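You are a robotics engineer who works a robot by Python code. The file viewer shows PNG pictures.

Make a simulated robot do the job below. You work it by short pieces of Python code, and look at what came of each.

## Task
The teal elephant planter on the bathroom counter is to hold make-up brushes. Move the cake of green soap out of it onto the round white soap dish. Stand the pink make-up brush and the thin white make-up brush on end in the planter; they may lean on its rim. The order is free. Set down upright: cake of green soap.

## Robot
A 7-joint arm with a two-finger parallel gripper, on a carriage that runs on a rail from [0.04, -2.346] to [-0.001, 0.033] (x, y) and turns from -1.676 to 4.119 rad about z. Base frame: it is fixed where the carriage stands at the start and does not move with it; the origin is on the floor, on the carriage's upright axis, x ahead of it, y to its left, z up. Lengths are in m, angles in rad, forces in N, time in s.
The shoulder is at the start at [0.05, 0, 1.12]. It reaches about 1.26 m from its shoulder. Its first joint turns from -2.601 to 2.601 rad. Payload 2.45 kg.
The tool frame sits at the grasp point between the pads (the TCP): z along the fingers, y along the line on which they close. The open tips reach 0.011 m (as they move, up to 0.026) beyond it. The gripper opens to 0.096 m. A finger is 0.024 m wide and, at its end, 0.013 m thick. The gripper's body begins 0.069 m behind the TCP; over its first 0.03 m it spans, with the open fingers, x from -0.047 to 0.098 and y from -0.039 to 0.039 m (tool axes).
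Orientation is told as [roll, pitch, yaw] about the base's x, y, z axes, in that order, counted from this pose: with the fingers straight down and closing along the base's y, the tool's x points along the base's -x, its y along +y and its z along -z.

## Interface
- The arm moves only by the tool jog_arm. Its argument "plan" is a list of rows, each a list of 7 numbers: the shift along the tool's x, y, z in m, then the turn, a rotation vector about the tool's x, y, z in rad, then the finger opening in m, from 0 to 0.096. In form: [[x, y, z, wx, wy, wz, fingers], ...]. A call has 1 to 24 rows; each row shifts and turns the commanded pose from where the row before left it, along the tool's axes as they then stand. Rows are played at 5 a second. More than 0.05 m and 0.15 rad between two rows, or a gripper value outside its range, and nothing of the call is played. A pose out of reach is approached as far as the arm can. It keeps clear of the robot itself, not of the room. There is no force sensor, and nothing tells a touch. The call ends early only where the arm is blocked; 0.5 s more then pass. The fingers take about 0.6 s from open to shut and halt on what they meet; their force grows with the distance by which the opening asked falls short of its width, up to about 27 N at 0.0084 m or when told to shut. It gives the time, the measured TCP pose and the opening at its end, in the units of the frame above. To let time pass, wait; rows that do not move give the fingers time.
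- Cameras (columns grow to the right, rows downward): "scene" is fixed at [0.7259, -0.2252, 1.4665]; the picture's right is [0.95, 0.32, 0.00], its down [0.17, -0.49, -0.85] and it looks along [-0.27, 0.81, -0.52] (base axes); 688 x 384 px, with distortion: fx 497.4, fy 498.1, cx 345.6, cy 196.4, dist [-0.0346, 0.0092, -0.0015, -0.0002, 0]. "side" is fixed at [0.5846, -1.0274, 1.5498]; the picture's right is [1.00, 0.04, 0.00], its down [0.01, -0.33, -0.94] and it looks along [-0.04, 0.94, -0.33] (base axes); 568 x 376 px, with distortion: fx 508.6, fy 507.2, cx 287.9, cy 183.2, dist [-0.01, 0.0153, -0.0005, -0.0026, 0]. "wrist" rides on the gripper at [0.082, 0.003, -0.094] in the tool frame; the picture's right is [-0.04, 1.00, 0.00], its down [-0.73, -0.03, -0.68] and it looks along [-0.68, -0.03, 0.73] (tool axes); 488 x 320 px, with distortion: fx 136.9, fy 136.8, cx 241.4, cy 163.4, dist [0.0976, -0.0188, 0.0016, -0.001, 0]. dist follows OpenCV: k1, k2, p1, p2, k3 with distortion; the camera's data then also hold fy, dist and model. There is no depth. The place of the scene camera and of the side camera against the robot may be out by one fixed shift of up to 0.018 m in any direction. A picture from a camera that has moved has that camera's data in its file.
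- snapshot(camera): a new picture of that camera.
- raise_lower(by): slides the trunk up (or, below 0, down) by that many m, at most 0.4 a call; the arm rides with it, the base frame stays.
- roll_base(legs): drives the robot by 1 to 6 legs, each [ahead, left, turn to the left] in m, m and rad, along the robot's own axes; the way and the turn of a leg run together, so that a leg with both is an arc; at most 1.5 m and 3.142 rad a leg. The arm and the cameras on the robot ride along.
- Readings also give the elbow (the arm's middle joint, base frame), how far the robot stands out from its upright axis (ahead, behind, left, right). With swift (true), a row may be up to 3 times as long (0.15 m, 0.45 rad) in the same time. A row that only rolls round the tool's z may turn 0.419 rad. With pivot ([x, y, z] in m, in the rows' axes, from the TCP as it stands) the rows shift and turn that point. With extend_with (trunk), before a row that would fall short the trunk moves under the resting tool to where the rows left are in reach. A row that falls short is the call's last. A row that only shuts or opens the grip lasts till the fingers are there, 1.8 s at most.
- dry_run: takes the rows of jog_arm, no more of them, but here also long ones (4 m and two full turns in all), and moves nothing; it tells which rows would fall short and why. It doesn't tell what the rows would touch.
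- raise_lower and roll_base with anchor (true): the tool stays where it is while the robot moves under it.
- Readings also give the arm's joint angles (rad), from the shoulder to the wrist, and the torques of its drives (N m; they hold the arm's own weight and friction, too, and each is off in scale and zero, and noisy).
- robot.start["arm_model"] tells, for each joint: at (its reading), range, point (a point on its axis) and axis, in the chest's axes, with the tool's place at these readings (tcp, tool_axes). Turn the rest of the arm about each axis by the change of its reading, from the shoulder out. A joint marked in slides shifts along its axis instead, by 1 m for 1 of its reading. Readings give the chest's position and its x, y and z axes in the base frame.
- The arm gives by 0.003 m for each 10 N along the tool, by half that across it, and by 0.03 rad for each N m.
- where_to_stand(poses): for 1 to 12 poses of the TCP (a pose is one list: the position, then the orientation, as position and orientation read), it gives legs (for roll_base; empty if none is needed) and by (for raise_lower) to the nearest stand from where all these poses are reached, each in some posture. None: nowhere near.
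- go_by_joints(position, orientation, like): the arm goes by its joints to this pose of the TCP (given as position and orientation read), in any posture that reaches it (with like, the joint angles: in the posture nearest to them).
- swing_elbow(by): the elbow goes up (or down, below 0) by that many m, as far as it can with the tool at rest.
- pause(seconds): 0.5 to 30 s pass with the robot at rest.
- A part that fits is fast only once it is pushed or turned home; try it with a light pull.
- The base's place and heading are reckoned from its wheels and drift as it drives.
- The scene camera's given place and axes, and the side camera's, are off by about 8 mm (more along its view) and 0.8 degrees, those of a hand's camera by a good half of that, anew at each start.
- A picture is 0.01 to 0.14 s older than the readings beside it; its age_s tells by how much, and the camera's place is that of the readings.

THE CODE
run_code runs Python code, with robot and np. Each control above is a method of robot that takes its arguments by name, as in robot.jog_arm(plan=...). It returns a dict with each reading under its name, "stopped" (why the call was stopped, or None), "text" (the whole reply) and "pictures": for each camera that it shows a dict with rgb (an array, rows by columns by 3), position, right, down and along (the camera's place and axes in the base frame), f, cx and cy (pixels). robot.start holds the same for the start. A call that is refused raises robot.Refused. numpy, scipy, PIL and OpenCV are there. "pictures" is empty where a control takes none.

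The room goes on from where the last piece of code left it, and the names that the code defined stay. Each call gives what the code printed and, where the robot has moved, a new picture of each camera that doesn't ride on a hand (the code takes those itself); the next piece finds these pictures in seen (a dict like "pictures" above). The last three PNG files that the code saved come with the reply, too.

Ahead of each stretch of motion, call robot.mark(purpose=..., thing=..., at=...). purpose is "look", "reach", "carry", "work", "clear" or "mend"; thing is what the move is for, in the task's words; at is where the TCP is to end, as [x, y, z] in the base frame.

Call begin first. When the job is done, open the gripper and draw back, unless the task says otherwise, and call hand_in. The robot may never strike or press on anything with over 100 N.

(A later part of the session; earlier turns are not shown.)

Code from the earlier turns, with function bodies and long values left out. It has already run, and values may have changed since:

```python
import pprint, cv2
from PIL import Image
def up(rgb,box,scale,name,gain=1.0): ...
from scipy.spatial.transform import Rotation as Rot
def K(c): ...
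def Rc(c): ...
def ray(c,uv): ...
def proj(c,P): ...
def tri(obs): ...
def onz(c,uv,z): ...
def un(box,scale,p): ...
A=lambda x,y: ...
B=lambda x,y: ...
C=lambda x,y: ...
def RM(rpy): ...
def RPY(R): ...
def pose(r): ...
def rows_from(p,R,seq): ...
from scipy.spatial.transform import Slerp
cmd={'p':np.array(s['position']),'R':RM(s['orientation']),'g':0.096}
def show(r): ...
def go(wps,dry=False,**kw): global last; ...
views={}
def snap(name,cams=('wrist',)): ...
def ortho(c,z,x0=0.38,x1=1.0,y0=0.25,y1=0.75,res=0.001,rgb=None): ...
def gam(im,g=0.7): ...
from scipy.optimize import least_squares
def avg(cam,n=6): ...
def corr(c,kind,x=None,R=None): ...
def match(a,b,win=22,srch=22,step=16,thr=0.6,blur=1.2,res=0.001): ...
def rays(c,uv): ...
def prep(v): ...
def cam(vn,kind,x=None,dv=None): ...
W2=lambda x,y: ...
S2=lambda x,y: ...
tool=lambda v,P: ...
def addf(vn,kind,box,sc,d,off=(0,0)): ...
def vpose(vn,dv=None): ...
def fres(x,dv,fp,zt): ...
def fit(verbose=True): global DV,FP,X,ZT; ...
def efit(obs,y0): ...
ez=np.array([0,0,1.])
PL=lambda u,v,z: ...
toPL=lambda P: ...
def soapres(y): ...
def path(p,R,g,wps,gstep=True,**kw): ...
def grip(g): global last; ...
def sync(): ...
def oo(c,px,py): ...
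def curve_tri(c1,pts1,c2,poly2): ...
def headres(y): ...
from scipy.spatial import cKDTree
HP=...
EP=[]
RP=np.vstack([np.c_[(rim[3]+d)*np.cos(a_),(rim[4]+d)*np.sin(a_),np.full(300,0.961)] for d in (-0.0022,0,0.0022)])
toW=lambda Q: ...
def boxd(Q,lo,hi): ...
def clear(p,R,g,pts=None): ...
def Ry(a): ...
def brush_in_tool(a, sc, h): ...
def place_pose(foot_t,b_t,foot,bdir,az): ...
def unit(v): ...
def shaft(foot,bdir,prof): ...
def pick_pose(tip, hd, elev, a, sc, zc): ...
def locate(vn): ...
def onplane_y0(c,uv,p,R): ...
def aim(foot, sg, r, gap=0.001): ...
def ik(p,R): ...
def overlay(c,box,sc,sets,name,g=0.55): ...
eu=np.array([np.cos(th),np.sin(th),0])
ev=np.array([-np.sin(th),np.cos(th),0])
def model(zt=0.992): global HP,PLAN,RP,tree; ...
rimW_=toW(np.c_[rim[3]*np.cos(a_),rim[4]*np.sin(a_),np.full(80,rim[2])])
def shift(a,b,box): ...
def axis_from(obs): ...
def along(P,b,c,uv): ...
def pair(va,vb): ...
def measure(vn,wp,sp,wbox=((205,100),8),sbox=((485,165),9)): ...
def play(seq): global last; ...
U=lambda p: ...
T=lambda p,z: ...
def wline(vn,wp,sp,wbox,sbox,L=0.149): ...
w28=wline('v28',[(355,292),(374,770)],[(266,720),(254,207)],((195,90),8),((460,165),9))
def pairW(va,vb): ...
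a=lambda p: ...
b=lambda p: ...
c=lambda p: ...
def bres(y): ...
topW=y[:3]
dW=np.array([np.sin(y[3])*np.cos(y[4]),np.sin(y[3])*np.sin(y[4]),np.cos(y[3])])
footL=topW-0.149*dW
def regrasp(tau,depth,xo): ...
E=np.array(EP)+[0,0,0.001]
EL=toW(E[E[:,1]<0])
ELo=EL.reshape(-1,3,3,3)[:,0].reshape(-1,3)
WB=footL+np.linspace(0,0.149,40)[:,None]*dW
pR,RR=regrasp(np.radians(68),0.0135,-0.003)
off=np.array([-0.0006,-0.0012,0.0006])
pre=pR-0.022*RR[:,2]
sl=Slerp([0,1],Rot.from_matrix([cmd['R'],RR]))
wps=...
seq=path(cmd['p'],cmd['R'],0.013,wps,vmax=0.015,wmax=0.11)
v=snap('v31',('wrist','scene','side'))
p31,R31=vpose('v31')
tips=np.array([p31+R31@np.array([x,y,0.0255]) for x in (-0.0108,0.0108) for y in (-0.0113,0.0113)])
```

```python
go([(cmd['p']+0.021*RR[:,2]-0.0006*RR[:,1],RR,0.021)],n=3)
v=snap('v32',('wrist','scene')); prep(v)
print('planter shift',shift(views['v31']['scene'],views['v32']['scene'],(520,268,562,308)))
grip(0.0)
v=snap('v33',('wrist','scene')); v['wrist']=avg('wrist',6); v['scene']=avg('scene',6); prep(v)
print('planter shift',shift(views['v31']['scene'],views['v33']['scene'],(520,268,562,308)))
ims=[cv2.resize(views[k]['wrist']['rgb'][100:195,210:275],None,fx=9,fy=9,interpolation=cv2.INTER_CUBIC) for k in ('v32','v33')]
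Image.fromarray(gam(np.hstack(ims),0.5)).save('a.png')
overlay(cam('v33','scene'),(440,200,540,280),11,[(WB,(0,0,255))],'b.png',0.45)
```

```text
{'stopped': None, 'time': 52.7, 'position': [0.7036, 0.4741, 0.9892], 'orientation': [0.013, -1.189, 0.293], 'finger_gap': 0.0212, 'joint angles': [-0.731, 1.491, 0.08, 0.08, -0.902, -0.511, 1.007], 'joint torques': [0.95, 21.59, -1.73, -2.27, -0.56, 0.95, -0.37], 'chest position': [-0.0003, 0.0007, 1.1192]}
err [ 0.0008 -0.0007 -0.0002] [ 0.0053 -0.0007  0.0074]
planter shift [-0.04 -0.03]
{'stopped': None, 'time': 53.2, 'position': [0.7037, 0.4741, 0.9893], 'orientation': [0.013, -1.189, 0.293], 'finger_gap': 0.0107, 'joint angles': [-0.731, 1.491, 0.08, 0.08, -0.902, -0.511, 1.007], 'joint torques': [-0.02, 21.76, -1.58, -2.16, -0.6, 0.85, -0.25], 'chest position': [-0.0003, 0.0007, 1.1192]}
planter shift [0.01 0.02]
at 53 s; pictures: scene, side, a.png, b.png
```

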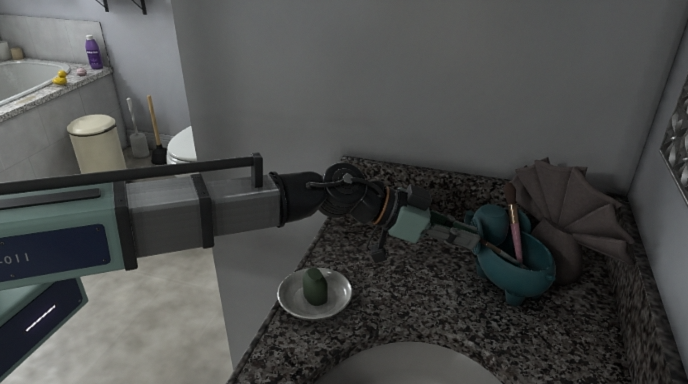

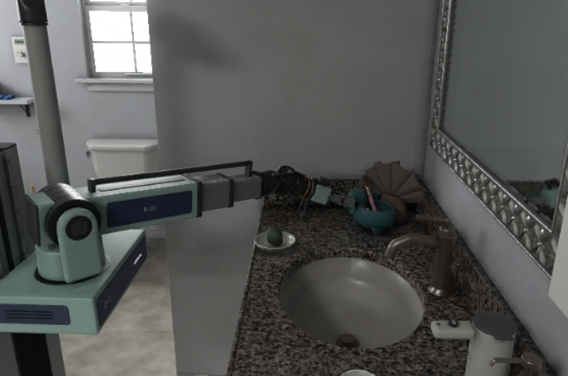

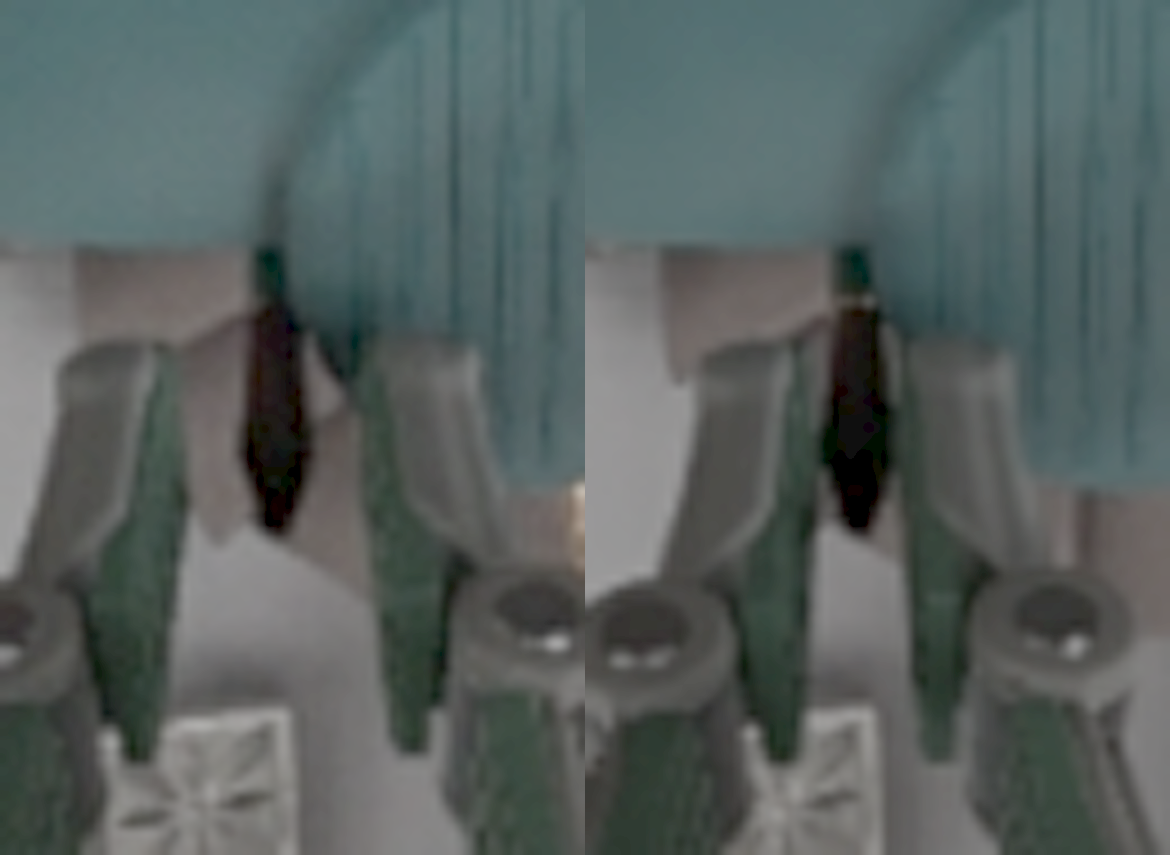

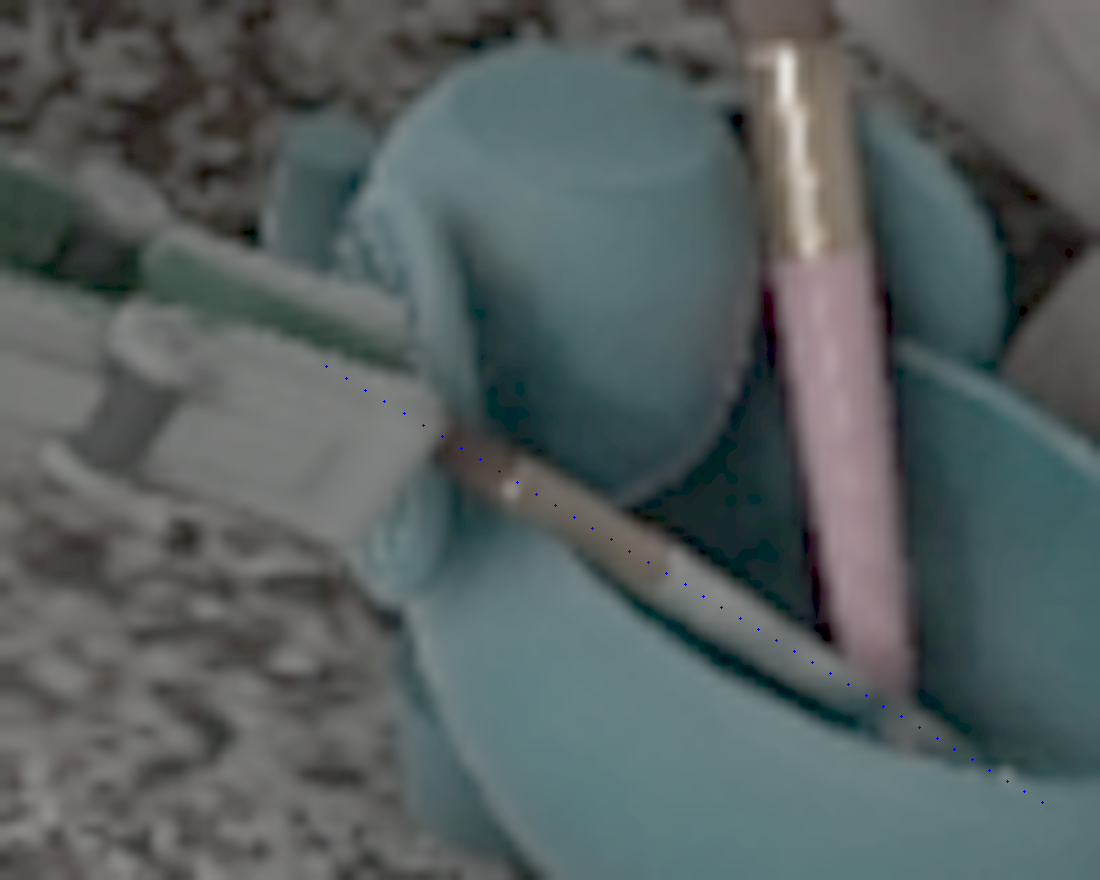

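```python
v=snap('v34',('wrist','scene','side')); v['wrist']=avg('wrist',6); v['scene']=avg('scene',8); v['side']=avg('side',8); prep(v)
ims=[cv2.resize(views[k]['scene']['rgb'][165:290,480:550],None,fx=6,fy=6,interpolation=cv2.INTER_CUBIC) for k in ('v32','v33','v34')]
Image.fromarray(gam(np.hstack(ims),0.45)).save('a.png')
up(v['wrist']['rgb'],(190,70,350,210),7,'b.png',0.5)
up(v['side']['rgb'],(335,170,405,240),13,'c.png',0.5)
```

```text
at 53 s; pictures: a.png, b.png, c.png
```

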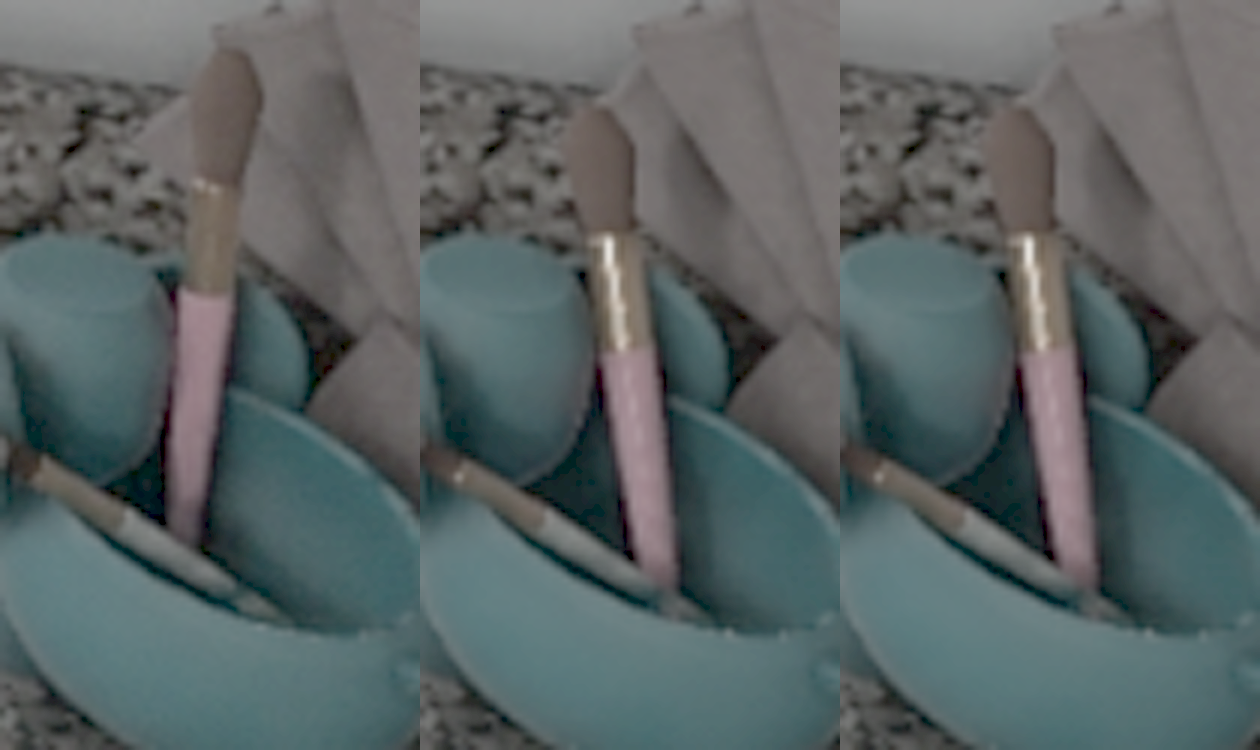

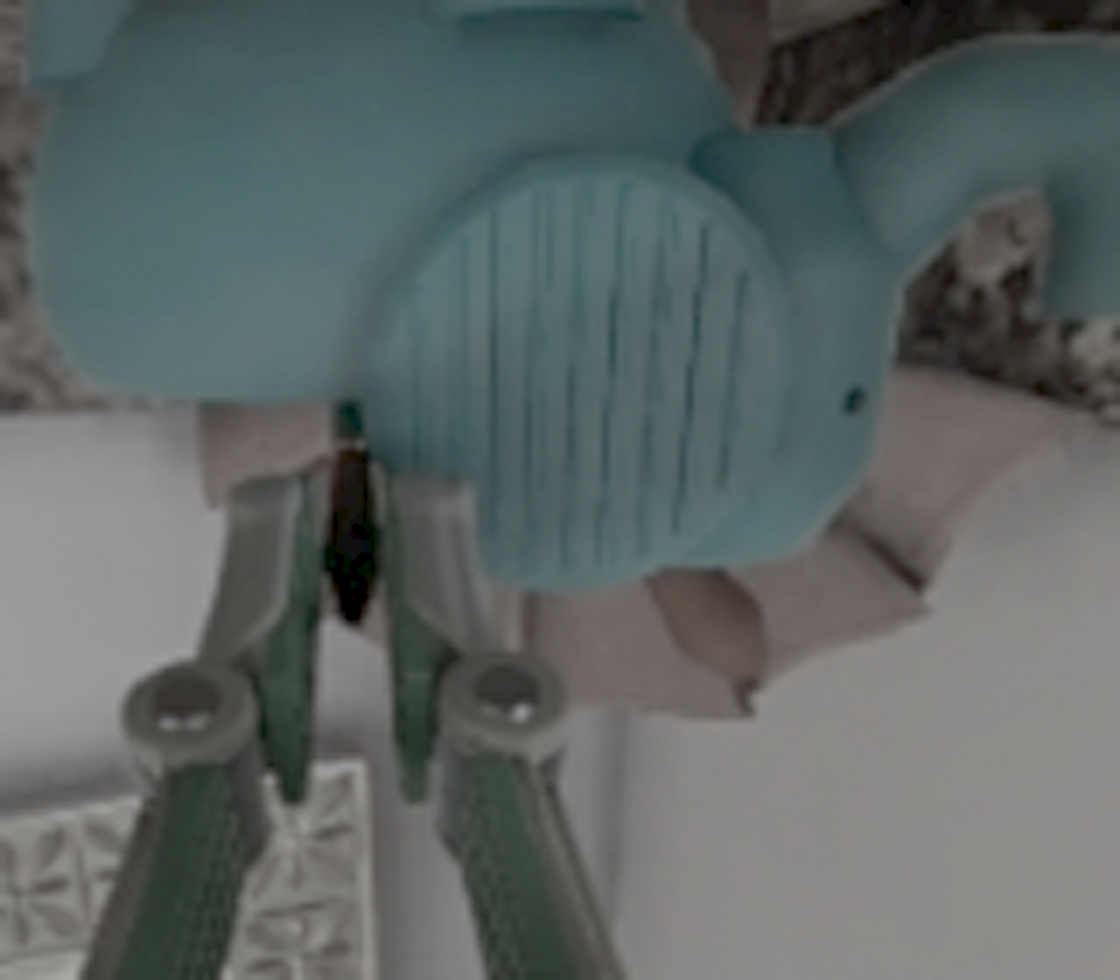

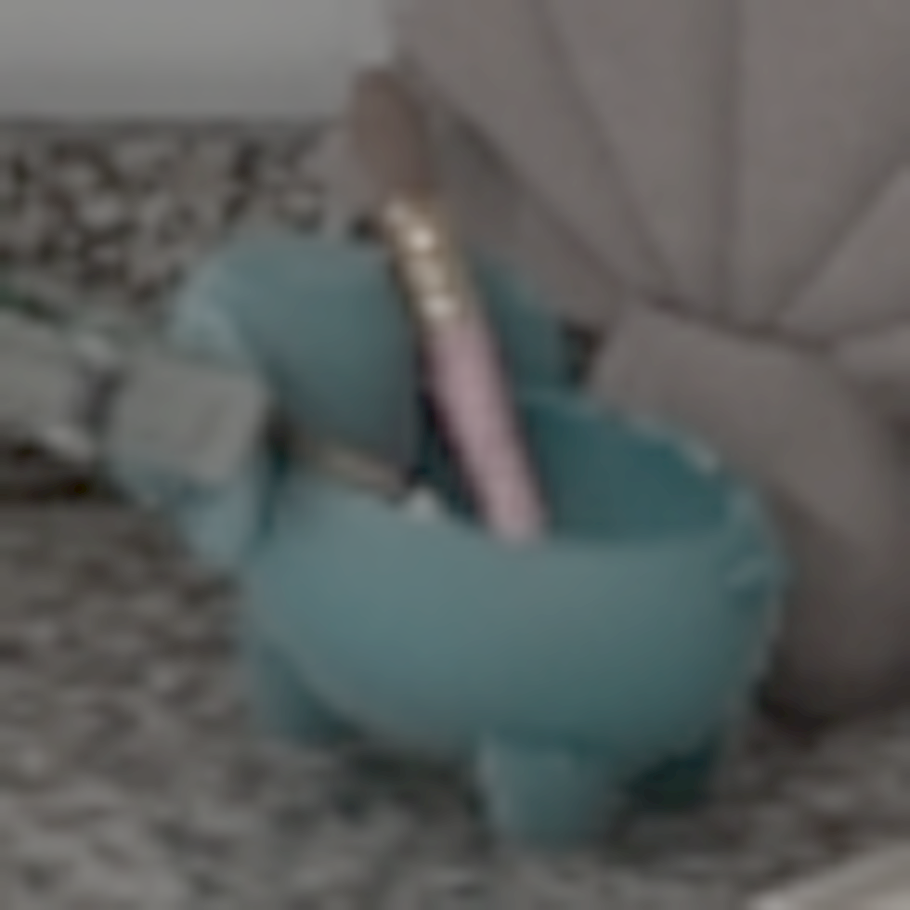

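```python
cw,cs,cd=cam('v34','wrist'),cam('v34','scene'),cam('v34','side')
a=lambda p:(cw,un((190,70),7,p)); b=lambda p:(cs,un((480,165),6,(p[0]-840,p[1]))); c=lambda p:(cd,un((335,170),13,p))
def fitbrush(pts,lines,y0):
    def res(y):
        top=y[:3]; d=np.array([np.sin(y[3])*np.cos(y[4]),np.sin(y[3])*np.sin(y[4]),np.cos(y[3])]); out=[]
        for s_,(cc,uv),sg in pts: out+=list((proj(cc,top-s_*d)[0]-uv)/sg)
        for (cc,uv),sg in lines:
            q=proj(cc,[top-0.02*d,top-0.12*d]); n=unit([q[1,1]-q[0,1],q[0,0]-q[1,0]]); out.append(n@(np.array(uv)-q[0])/sg)
        return np.array(out)
    r=least_squares(res,y0,x_scale=0.01); y=r.x; d=np.array([np.sin(y[3])*np.cos(y[4]),np.sin(y[3])*np.sin(y[4]),np.cos(y[3])])
    print(r.fun.round(1)); return y[:3],d
def report(top,d,L):
    foot=top-L*d; print('top',toPL(top),'foot',toPL(foot),'lean',np.degrees(np.arccos(d[2])).round(1),'dir',np.degrees(np.arctan2(d@ev,d@eu)).round(0))
    ss=np.linspace(0.03,L,141); Q=foot+ss[:,None]*d
    for nm,pts in (('head',HP),('rim',RP),('ear',np.array(EP)+[0,0,0.001])): dd=cKDTree(toW(pts)).query(Q)[0]; print('  ',nm,dd.min().round(4),'at s',ss[dd.argmin()].round(3))
    return foot
topP,dP=fitbrush([(0.001,a((752,680)),1),(0.002,b((1012,108)),1),(0.002,c((372,72)),1),(0.038,b((1034,234)),1),(0.038,c((410,205)),1),(0.072,b((1048,349)),1),(0.072,c((455,325)),1.5)],[(b((1077,570)),0.5),(c((515,530)),0.7),(a((690,580)),0.7)],np.r_[PL(-0.09,0.04,1.04),0.5,2.0])
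footP2=report(topP,dP,0.162)
PINK=footP2+np.linspace(0,0.162,80)[:,None]*dP
dd=cKDTree(footL+np.linspace(0,0.149,150)[:,None]*dW).query(PINK)[0]; print('to white',dd.min(),dd.argmin())
```

```text
[-0.6 -0.9  0.2  0.1 -0.3 -0.1 -0.6 -0.6  0.1 -0.1 -0.3 -0.5 -0.2  0.3
 -0.2  0.  -0.1]
top [-0.083   0.0363  1.035 ] foot [0.0051 0.0211 0.8999] lean 33.5 dir 170.0
   head 0.0078 at s 0.093
   rim 0.006 at s 0.077
   ear 0.0059 at s 0.115
to white 0.016726282264040535 5
at 53 s; pictures: none, as the robot has not moved
```

```python
W1c=cam('v1','wrist')
print('wall',[onz(W1c,un((60,0),3.5,p),0.984).tolist() for p in [(1262,100),(1232,250),(1205,400)]],'splash base',[onz(W1c,un((60,0),3.5,p),0.8797).tolist() for p in [(988,100),(1000,380)]])
print('scene wall',[onz(cam('v0','scene'),un((260,130),3,p),0.984).tolist() for p in [(250,79),(500,115),(740,148)]])
p33,R33=vpose('v33')
ftW2=R33.T@(footL-p33); btW2=R33.T@dW; print(ftW2,btW2,ftW2+0.149*btW2)
tH,tR,tE=cKDTree(toW(HP)),cKDTree(toW(RP)),cKDTree(toW(np.array(EP)+[0,0,0.001]))
ssW=np.linspace(0.0,0.149,299); radW=np.interp(ssW,[0,0.0814,0.0815,0.1134,0.1135,0.149],[0.0037,0.0037,0.0041,0.0041,0.005,0.005])
def gaps(foot,b):
    Q=foot+ssW[:,None]*b; return np.array([(t.query(Q)[0]-radW).min() for t in (tH,tR,tE)])
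footS=PL(0.005,-0.0215,0.9005)
best=None
for u_ in np.arange(-0.046,-0.030,0.0005):
    for v_ in np.arange(-0.034,-0.022,0.0005):
        b=unit(PL(u_,v_,0.962)-footS); g=gaps(footS,b)
        if g.min()>0.0003 and (best is None or b[2]<best[0][2]): best=(b,g,u_,v_)
bS=best[0]; print(best[1].round(4),best[2:],np.degrees(np.arccos(bS[2])),np.degrees(np.arctan2(bS@ev,bS@eu)),toPL(footS+0.149*bS))
def place_pose2(foot_t,b_t,foot,bdir,az):
    # tool x (camera side) points away from azimuth az
    f=-np.array([np.cos(az),np.sin(az),0]); f=unit(f-(f@bdir)*bdir); ft=np.array([1.,0,0]); ft=unit(ft-(ft@b_t)*b_t)
    R=np.c_[bdir,f,np.cross(bdir,f)]@np.c_[b_t,ft,np.cross(b_t,ft)].T
    return foot-R@foot_t,R
for az in (0,17,35,50,65,80):
    p,R=place_pose2(ftW2,btW2,footS,bS,np.radians(az)); print(az,p.round(3),clear(p,R,0.025),clear(p,R,0.03,PINK),ik(p,R),'cam',(p+R@np.array([0.098,0,-0.1])).round(3),'rot',np.degrees(np.linalg.norm(Rot.from_matrix(R33.T@R).as_rotvec())).round(0))
```

```text
wall [[0.6426, 0.6934, 0.984], [0.6828, 0.694, 0.984], [0.7406, 0.696, 0.984]] splash base [[0.6314, 0.6766, 0.8797], [0.7663, 0.6779, 0.8797]]
scene wall [[0.4294, 0.686, 0.984], [0.6076, 0.6897, 0.984], [0.7662, 0.6953, 0.984]]
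[ 0.02401372 -0.00099923  0.15789855] [-0.20157352  0.00651722 -0.97945171] [-6.02072917e-03 -2.81650111e-05  1.19602452e-02]
[0.0004 0.001  0.0005] (np.float64(-0.03899999999999999), np.float64(-0.027499999999999997)) 35.83186039500628 -172.23483398157472 [-0.0814 -0.0333  1.0213]
0 [0.703 0.545 1.026] (np.float64(0.008), np.float64(0.1027)) (np.float64(0.0474), np.float64(0.0888)) (array([0.569, 0.615, 1.181]), np.float64(84.0)) cam [0.564 0.552 1.043] rot 44.0
17 [0.704 0.543 1.028] (np.float64(0.0093), np.float64(0.1045)) (np.float64(0.0547), np.float64(0.0923)) (array([0.571, 0.602, 1.188]), np.float64(82.0)) cam [0.569 0.521 1.059] rot 49.0
35 [0.704 0.541 1.029] (np.float64(0.0117), np.float64(0.106)) (np.float64(0.059), np.float64(0.0936)) (array([0.576, 0.592, 1.196]), np.float64(82.0)) cam [0.581 0.496 1.078] rot 56.0
50 [0.705 0.54  1.03 ] (np.float64(0.0136), np.float64(0.107)) (np.float64(0.0564), np.float64(0.0928)) (array([0.583, 0.585, 1.203]), np.float64(82.0)) cam [0.596 0.48  1.093] rot 65.0
65 [0.707 0.539 1.031] (np.float64(0.0146), np.float64(0.1077)) (np.float64(0.0523), np.float64(0.0906)) (array([0.59 , 0.581, 1.209]), np.float64(82.0)) cam [0.614 0.468 1.109] rot 74.0
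80 [0.708 0.539 1.032] (np.float64(0.015), np.float64(0.1082)) (np.float64(0.0462), np.float64(0.0872)) (array([0.6  , 0.578, 1.215]), np.float64(84.0)) cam [0.636 0.462 1.124] rot 84.0
at 53 s; pictures: none, as the robot has not moved
```

```python
def dirPL(lean,az): l,a=np.radians(lean),np.radians(az); return np.sin(l)*(np.cos(a)*eu+np.sin(a)*ev)+np.cos(l)*ez
off=p33-cmd['p']; dRo=R33@cmd['R'].T; print(off,Rot.from_matrix(dRo).as_rotvec())
keys=[(footL+0.018*dW+0.002*eu+0.003*ez,dirPL(54,-114),17),(PL(0.011,0.004,0.929),dirPL(42,-118),20),(PL(0.008,-0.012,0.925),dirPL(29,-146),32),(PL(0.007,-0.0195,0.913),dirPL(31,-170),40),(footS+0.004*ez,bS,42)]
wps=[]
for f,b,az in keys:
    p,R=place_pose2(ftW2,btW2,f,b,np.radians(az)); wps.append((p,R,0.0))
seq=path(p33,R33,0.0,wps,vmax=0.016,wmax=0.11)
tP=cKDTree(PINK); radP=np.interp(np.linspace(0,0.162,80),[0,0.09,0.124,0.125,0.162],[0.0063,0.007,0.0075,0.0102,0.0102])
prev=(p33,R33)
for p,R,g in seq:
    out=[]
    for t in (0.5,1):
        pp=prev[0]+(p-prev[0])*t; Rr=Slerp([0,1],Rot.from_matrix([prev[1],R]))(t).as_matrix(); f=pp+Rr@ftW2; b=Rr@btW2
        d,i=tP.query(f+ssW[:,None]*b); out.append((gaps(f,b),(d-radW-radP[i]).min()))
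    print(toPL(f),np.minimum(out[0][0],out[1][0]).round(4),'pink',round(min(out[0][1],out[1][1]),4),clear(p,R,0.011)[0],clear(p,R,0.011,PINK)[0],ik(p,R)); prev=(p,R)
print(len(seq))
```

```text
[ 0.00028545 -0.00034735 -0.00021846] [ 0.00360178 -0.00091473  0.00571478]
[0.0186 0.0306 0.9114] [ 0.0287 -0.0014  0.0009] pink 0.0072 0.009 0.0899 (array([0.509, 0.41 , 1.077]), np.float64(30.0))
[0.0161 0.023  0.9185] [0.0306 0.0006 0.004 ] pink 0.0086 0.0188 0.0978 (array([0.507, 0.405, 1.092]), np.float64(31.0))
[0.014  0.0165 0.9238] [0.0317 0.0055 0.0092] pink 0.01 0.0251 0.1001 (array([0.513, 0.408, 1.122]), np.float64(36.0))
[0.0122 0.0091 0.9287] [0.0322 0.0106 0.0132] pink 0.0131 0.0322 0.1012 (array([0.523, 0.414, 1.154]), np.float64(43.0))
[0.0112 0.0018 0.9288] [0.0328 0.0122 0.0156] pink 0.0173 0.0366 0.1005 (array([0.533, 0.423, 1.177]), np.float64(49.0))
[ 0.0112 -0.0028  0.9285] [0.0332 0.0123 0.0163] pink 0.0211 0.0381 0.0968 (array([0.543, 0.437, 1.195]), np.float64(54.0))
[ 0.0107 -0.0058  0.9281] [0.0318 0.0129 0.0167] pink 0.0238 0.0383 0.091 (array([0.554, 0.454, 1.21 ]), np.float64(60.0))
[ 0.0097 -0.0081  0.9273] [0.0293 0.014  0.0167] pink 0.0254 0.038 0.084 (array([0.565, 0.473, 1.223]), np.float64(65.0))
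[ 0.0085 -0.0109  0.9257] [0.0263 0.0146 0.0157] pink 0.0268 0.0371 0.0769 (array([0.576, 0.494, 1.232]), np.float64(70.0))
[ 0.0081 -0.0141  0.9231] [0.0227 0.0138 0.0141] pink 0.0286 0.0344 0.0697 (array([0.584, 0.518, 1.236]), np.float64(74.0))
[ 0.0073 -0.0163  0.9178] [0.0162 0.0129 0.012 ] pink 0.0299 0.029 0.0614 (array([0.591, 0.545, 1.233]), np.float64(78.0))
[ 0.0073 -0.019   0.9125] [0.0097 0.011  0.0103] pink 0.0309 0.0235 0.0564 (array([0.595, 0.569, 1.225]), np.float64(82.0))
[ 0.0062 -0.0199  0.9077] [0.004  0.0068 0.0059] pink 0.0317 0.0187 0.0565 (array([0.585, 0.582, 1.211]), np.float64(82.0))
[ 0.005  -0.0215  0.9045] [0.0016 0.0027 0.0017] pink 0.0323 0.0155 0.0577 (array([0.579, 0.588, 1.203]), np.float64(82.0))
14
at 53 s; pictures: none, as the robot has not moved
```

```python
pS,RS=place_pose2(ftW2,btW2,footS,bS,np.radians(42))
robot.mark(purpose='mend',thing='thin white make-up brush',at=pS.round(4).tolist())
n=len(seq); offE=np.array([0.0,-0.001,0.0003])
seq2=[(p-(off+(offE-off)*(i+1)/n),Rot.from_rotvec(-Rot.from_matrix(dRo).as_rotvec()*(1-(i+1)/n)).as_matrix()@R,0.0) for i,(p,R,g) in enumerate(seq)]
play(seq2)
v=snap('v35',('wrist','scene','side')); v['wrist']=avg('wrist',6); v['scene']=avg('scene',6); prep(v)
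p35,R35=vpose('v35'); print('off',p35-cmd['p'],Rot.from_matrix(R35@cmd['R'].T).as_rotvec(),'foot',toPL(p35+R35@ftW2),gaps(p35+R35@ftW2,R35@btW2))
bw_=p35+(ftW2+np.linspace(0,0.149,20)[:,None]*btW2)@R35.T
overlay(cam('v35','wrist'),(170,40,310,200),6.5,[(bw_,(0,0,255)),(PINK[::4],(0,255,0)),(rimW_,(255,0,0))],'a.png',0.5)
overlay(cam('v35','scene'),(455,165,555,285),9,[(bw_,(0,0,255)),(PINK[::4],(0,255,0))],'b.png',0.45)
```

```text
{'stopped': None, 'time': 56.6, 'position': [0.7058, 0.5431, 1.0327], 'orientation': [-0.634, -0.235, 0.906], 'finger_gap': 0.0104, 'joint angles': [-0.84, 1.676, 0.168, 0.168, -0.625, -1.424, 0.024], 'joint torques': [-0.51, 26.96, 6.16, 4.1, -0.86, 0.24, -0.23], 'chest position': [-0.0003, 0.0007, 1.1192]}
err [ 0.001   0.0014 -0.0003]
off [1.04109462e-03 1.45073461e-03 5.74544012e-05] [ 0.00084111 -0.0017417   0.00329768] foot [ 0.0039 -0.0185  0.9043] [-0.0010443   0.00408929  0.00375759]
at 57 s; pictures: scene, side, a.png, b.png
```

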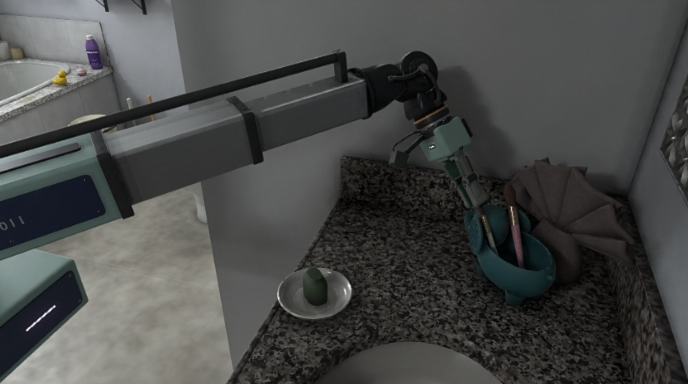

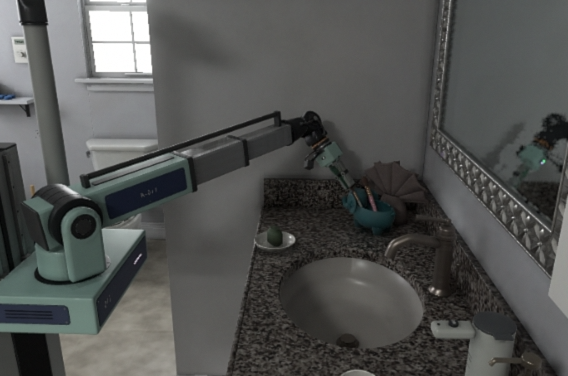

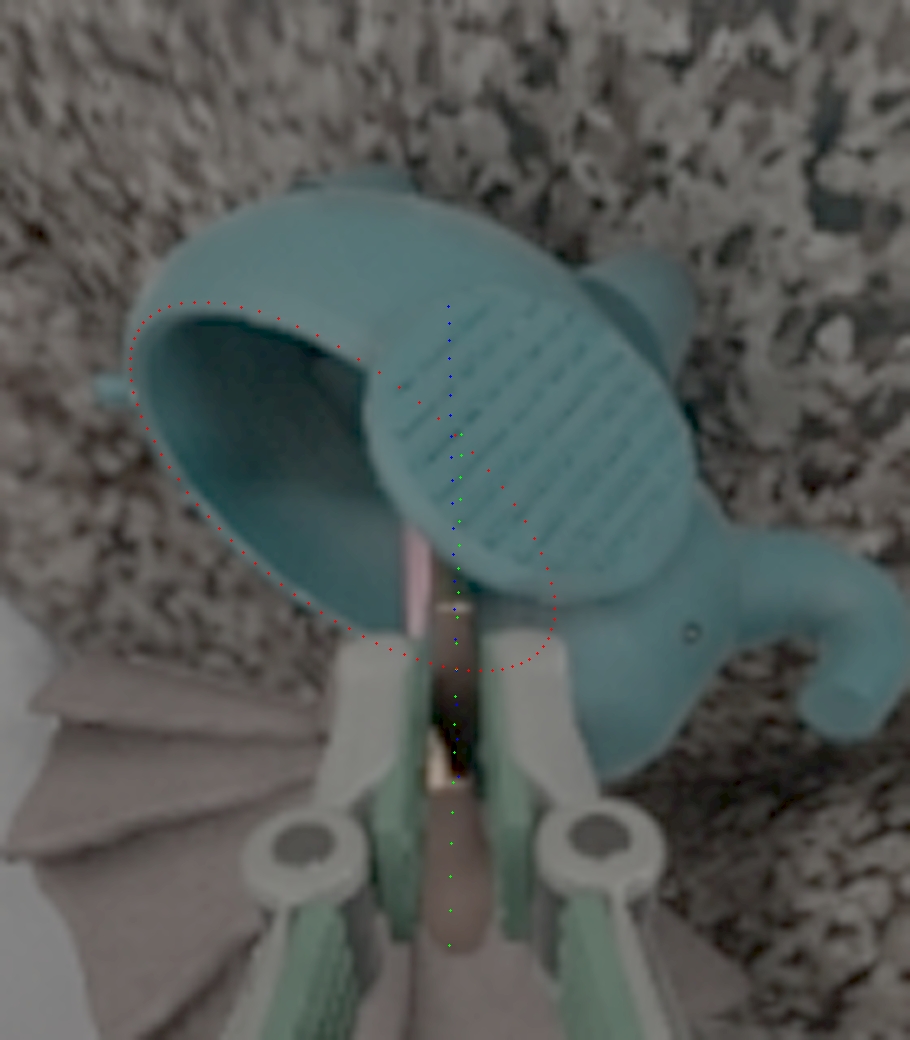

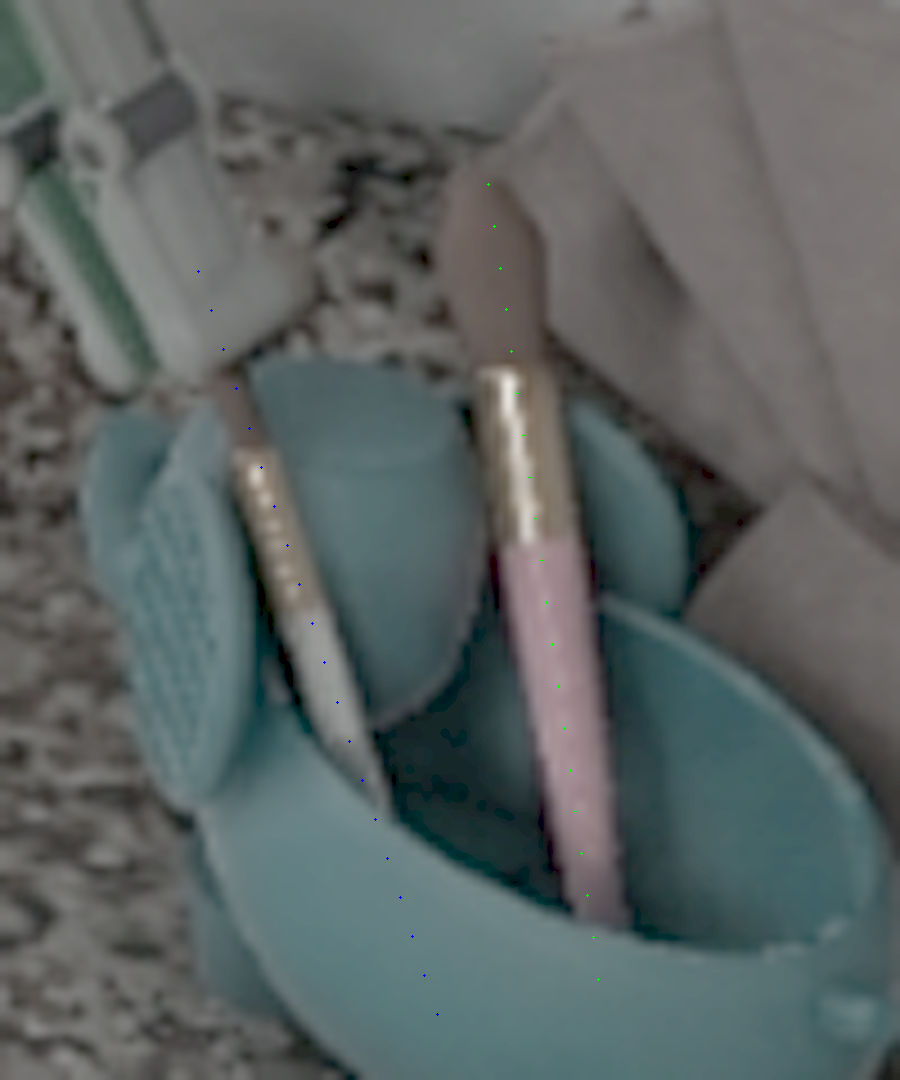

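```python
views['v35']['side']=avg('side',8)
ims=[cv2.resize(views[k]['scene']['rgb'][175:285,490:540],None,fx=9,fy=9,interpolation=cv2.INTER_CUBIC) for k in ('v34','v35')]
Image.fromarray(gam(np.hstack(ims),0.45)).save('a.png')
ims=[cv2.resize(views[k]['side']['rgb'][170:220,345:390],None,fx=14,fy=14,interpolation=cv2.INTER_CUBIC) for k in ('v34','v35')]
Image.fromarray(gam(np.hstack(ims),0.5)).save('b.png')
up(views['v35']['wrist']['rgb'],(215,105,265,195),12,'c.png',0.5)
```

```text
at 57 s; pictures: a.png, b.png, c.png
```

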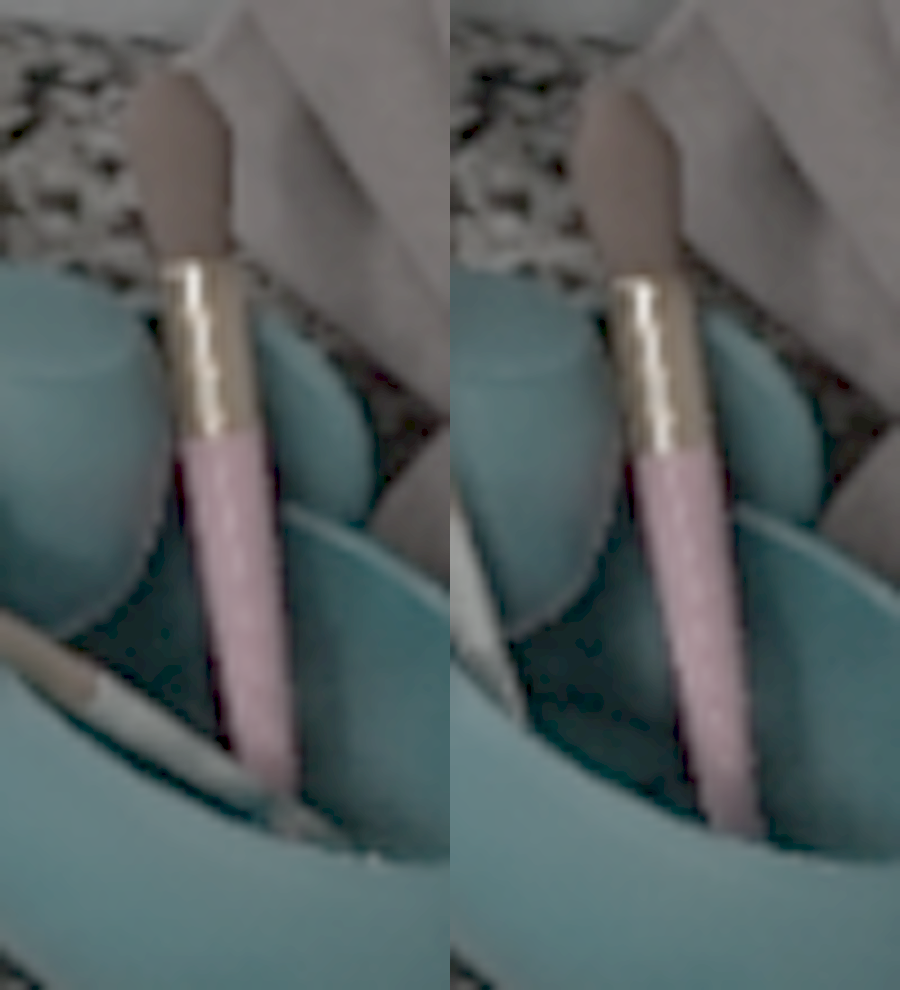

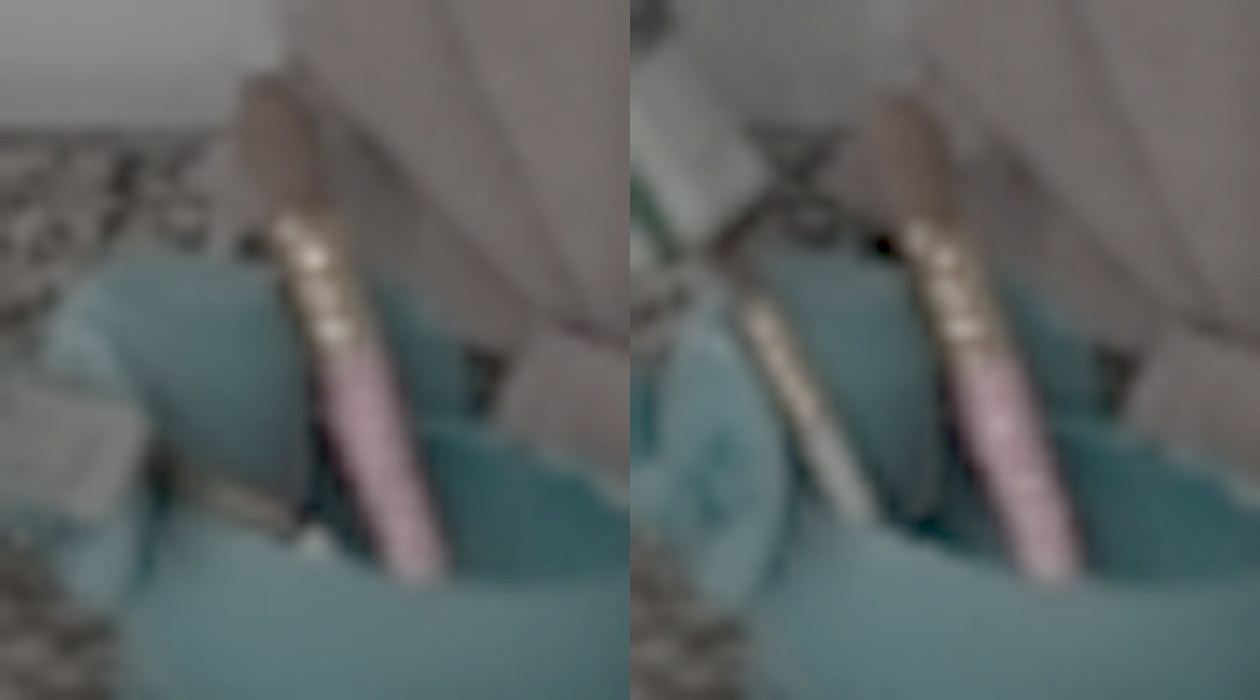

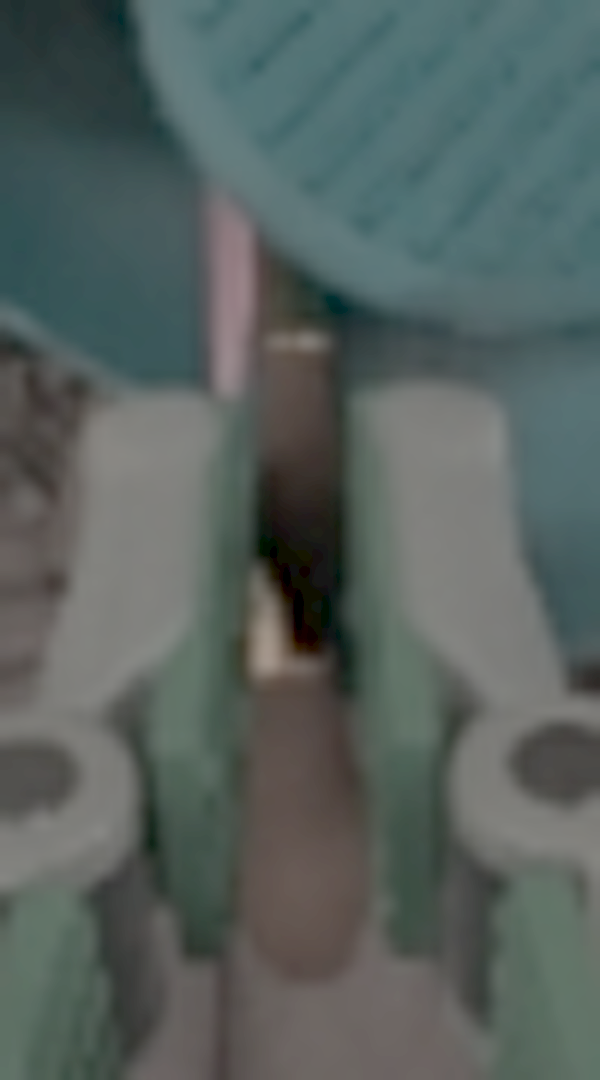

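```python
cw,cs,cd=cam('v35','wrist'),cam('v35','scene'),cam('v35','side')
a=lambda p:(cw,un((215,105),12,p)); b=lambda p:(cs,un((490,175),9,(p[0]-450,p[1]))); c=lambda p:(cd,un((345,170),14,(p[0]-630,p[1])))
topP,dP=fitbrush([(0.001,a((308,980)),1),(0.002,b((616,88)),1),(0.002,c((886,92)),1),(0.038,a((295,676)),1.5),(0.038,b((652,277)),1),(0.038,c((928,232)),1),(0.072,b((675,452)),1),(0.072,c((985,360)),1.5)],[(b((732,820)),0.5),(b((705,650)),0.5),(c((1048,565)),0.7),(a((243,230)),0.7),(a((256,380)),0.7)],np.r_[topP,0.6,2.1])
footP2=report(topP,dP,0.162); PINK=footP2+np.linspace(0,0.162,80)[:,None]*dP
b2=lambda p:(cs,un((455,165),9,p))
topw,dw=fitbrush([(0.0355,a((298,341)),1),(0.0355,b2((254,449)),1),(0.0676,b2((303,608)),1),(0.0355,c((757,296)),1.5)],[(a((300,560)),0.7),(a((298,280)),0.7),(b2((352,745)),0.7),(b2((232,385)),0.7),(c((858,510)),0.8)],np.r_[p35+R35@(ftW2+0.149*btW2),0.62,2.4])
fw=report(topw,dw,0.149); print(gaps(fw,dw),'in tool',R35.T@(fw-p35),ftW2)
```

```text
[ 0.1 -0.3  0.2  0.6  0.1  0.2 -0.6  1.1 -0.6 -0.2  0.6  0.1 -0.2 -0.3
 -0.1  0.3  0.1  0.  -0.5  0.   0.1]
top [-0.083   0.0367  1.0303] foot [0.0178 0.0117 0.906 ] lean 39.9 dir 166.0
   head 0.0082 at s 0.101
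   rim 0.0129 at s 0.081
   ear 0.0084 at s 0.119
[-0.1  1.2 -0.3  0.5  0.3  0.5 -0.2  0.6 -0.1 -0.2  0.2  0.6  0. ]
top [-0.0817 -0.033   1.0246] foot [ 0.0038 -0.0169  0.9036] lean 35.7 dir -169.0
   head 0.0037 at s 0.09
   rim 0.0075 at s 0.076
   ear 0.0076 at s 0.113
[-0.00045379  0.00376581  0.00257513] in tool [ 0.02262852 -0.00045275  0.15887715] [ 0.02401372 -0.00099923  0.15789855]
at 57 s; pictures: none, as the robot has not moved
```

```python
ftW3=(ftW2+R35.T@(fw-p35))/2; btW3=unit(btW2+R35.T@dw); print(ftW3,btW3)
# contact height of the first try, from the ferrule mark in the scene view
f28=along(w28[0],w28[1],cam('v28','scene'),un((460,165),9,(258,527))); print('v28 foot by scene mark',toPL(f28-0.0814*w28[1]))
footN=PL(-0.0348,-0.0220,0.908); bN=aim(footN,-1,0.0039,0.0)
azN=np.degrees(np.arctan2(bN[1],bN[0]))-90; print('az',azN)
pN,RN=place_pose2(ftW3,btW3,footN,bN,np.radians(azN-4)); print(pN,clear(pN,RN,0.025),clear(pN,RN,0.03,PINK),ik(pN,RN))
def toward(foot,u_,v_): return unit(PL(u_,v_,0.962)-foot)
k1=PL(-0.003,-0.0195,0.913); k2=PL(-0.02,-0.0205,0.914); k3=PL(-0.033,-0.0215,0.912)
keys=[(k1,toward(k1,-0.0345,-0.0255),47),(k2,toward(k2,-0.038,-0.0255),57),(k3,toward(k3,-0.041,-0.0255),azN-5),(footN,bN,azN-4)]
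wps=[(*place_pose2(ftW3,btW3,f,b,np.radians(az)),0.0) for f,b,az in keys]
seq=path(p35,R35,0.0,wps,vmax=0.011,wmax=0.09)
tP=cKDTree(PINK)
for p,R,g in seq:
    f=p+R@ftW3; b=R@btW3; d,i=tP.query(f+ssW[:,None]*b)
    print(toPL(f),gaps(f,b).round(4),'pink',(d-radW-radP[i]).min().round(4),clear(p,R,0.011)[0],clear(p,R,0.011,PINK)[0])
```

```text
[ 0.02332112 -0.00072599  0.15838785] [-0.18921685  0.00334209 -0.98192964]
v28 foot by scene mark [-0.0333 -0.019   0.9084]
notch [-0.0431 -0.026 ] lean 9.8 dir -154.0
az 68.27338150968754
[0.7266218  0.51975641 1.06547752] (np.float64(0.0418), np.float64(0.1367)) (np.float64(0.0642), np.float64(0.1227)) (array([0.676, 0.496, 1.275]), np.float64(86.0))
[ 0.0014 -0.0184  0.9072] [0.0003 0.0042 0.0039] pink 0.0236 0.0194 0.056
[-0.0025 -0.0194  0.9125] [0.0023 0.0047 0.0041] pink 0.0254 0.0273 0.0587
[-0.0092 -0.0198  0.9139] [0.0027 0.004  0.0045] pink 0.0281 0.0338 0.0604
[-0.0145 -0.0199  0.9144] [0.0028 0.004  0.0056] pink 0.0303 0.0376 0.0615
[-0.0192 -0.0203  0.9141] [0.0028 0.0036 0.0065] pink 0.033 0.0404 0.0625
[-0.0232 -0.0205  0.9135] [0.003  0.0037 0.0077] pink 0.0352 0.0423 0.0638
[-0.0264 -0.0206  0.9131] [0.0036 0.0044 0.0094] pink 0.0361 0.044 0.0651
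[-0.0328 -0.0215  0.912 ] [0.0015 0.002  0.0087] pink 0.0388 0.0452 0.0658
[-0.0348 -0.022   0.908 ] [0.0002 0.0002 0.0076] pink 0.0403 0.0418 0.0636
at 57 s; pictures: none, as the robot has not moved
```

```python
robot.mark(purpose='mend',thing='thin white make-up brush',at=pN.round(4).tolist())
off=p35-cmd['p']; offE=np.array([0.0003,-0.0005,0.0004]); n=len(seq)
seq=seq[:-1]+[((seq[-2][0]+3*seq[-1][0])/4,seq[-1][1],0.0),seq[-1]]; n=len(seq)
play([(p-(off+(offE-off)*min(1,(i+1)/6)),R,0.0) for i,(p,R,g) in enumerate(seq)])
v=snap('v36',('wrist','scene','side')); v['wrist']=avg('wrist',6); v['scene']=avg('scene',8); prep(v)
p36,R36=vpose('v36'); print('off',p36-cmd['p'],Rot.from_matrix(R36@cmd['R'].T).as_rotvec(),'foot',toPL(p36+R36@ftW3),gaps(p36+R36@ftW3,R36@btW3))
bw_=p36+(ftW3+np.linspace(0,0.149,20)[:,None]*btW3)@R36.T
overlay(cam('v36','wrist'),(195,60,285,180),9,[(bw_,(0,0,255)),(rimW_,(255,0,0))],'a.png',0.5)
overlay(cam('v36','scene'),(465,175,525,265),12,[(bw_,(0,0,255))],'b.png',0.45)
```

```text
{'stopped': None, 'time': 58.9, 'position': [0.726, 0.5192, 1.0647], 'orientation': [-0.174, -0.201, 1.159], 'finger_gap': 0.0104, 'joint angles': [-0.668, 1.763, 0.176, 0.176, -0.061, -1.504, -0.475], 'joint torques': [-0.1, 26.08, 9.4, 6.47, -0.19, 0.36, -0.24], 'chest position': [-0.0005, 0.0006, 1.1193]}
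err [-0.0003 -0.0011 -0.0004]
off [ 3.92234913e-04 -7.99473065e-04 -6.47557437e-05] [ 0.00024426 -0.0031846   0.00063433] foot [-0.0342 -0.0217  0.9076] [0.00041551 0.000509   0.00771465]
at 59 s; pictures: scene, side, a.png, b.png
```

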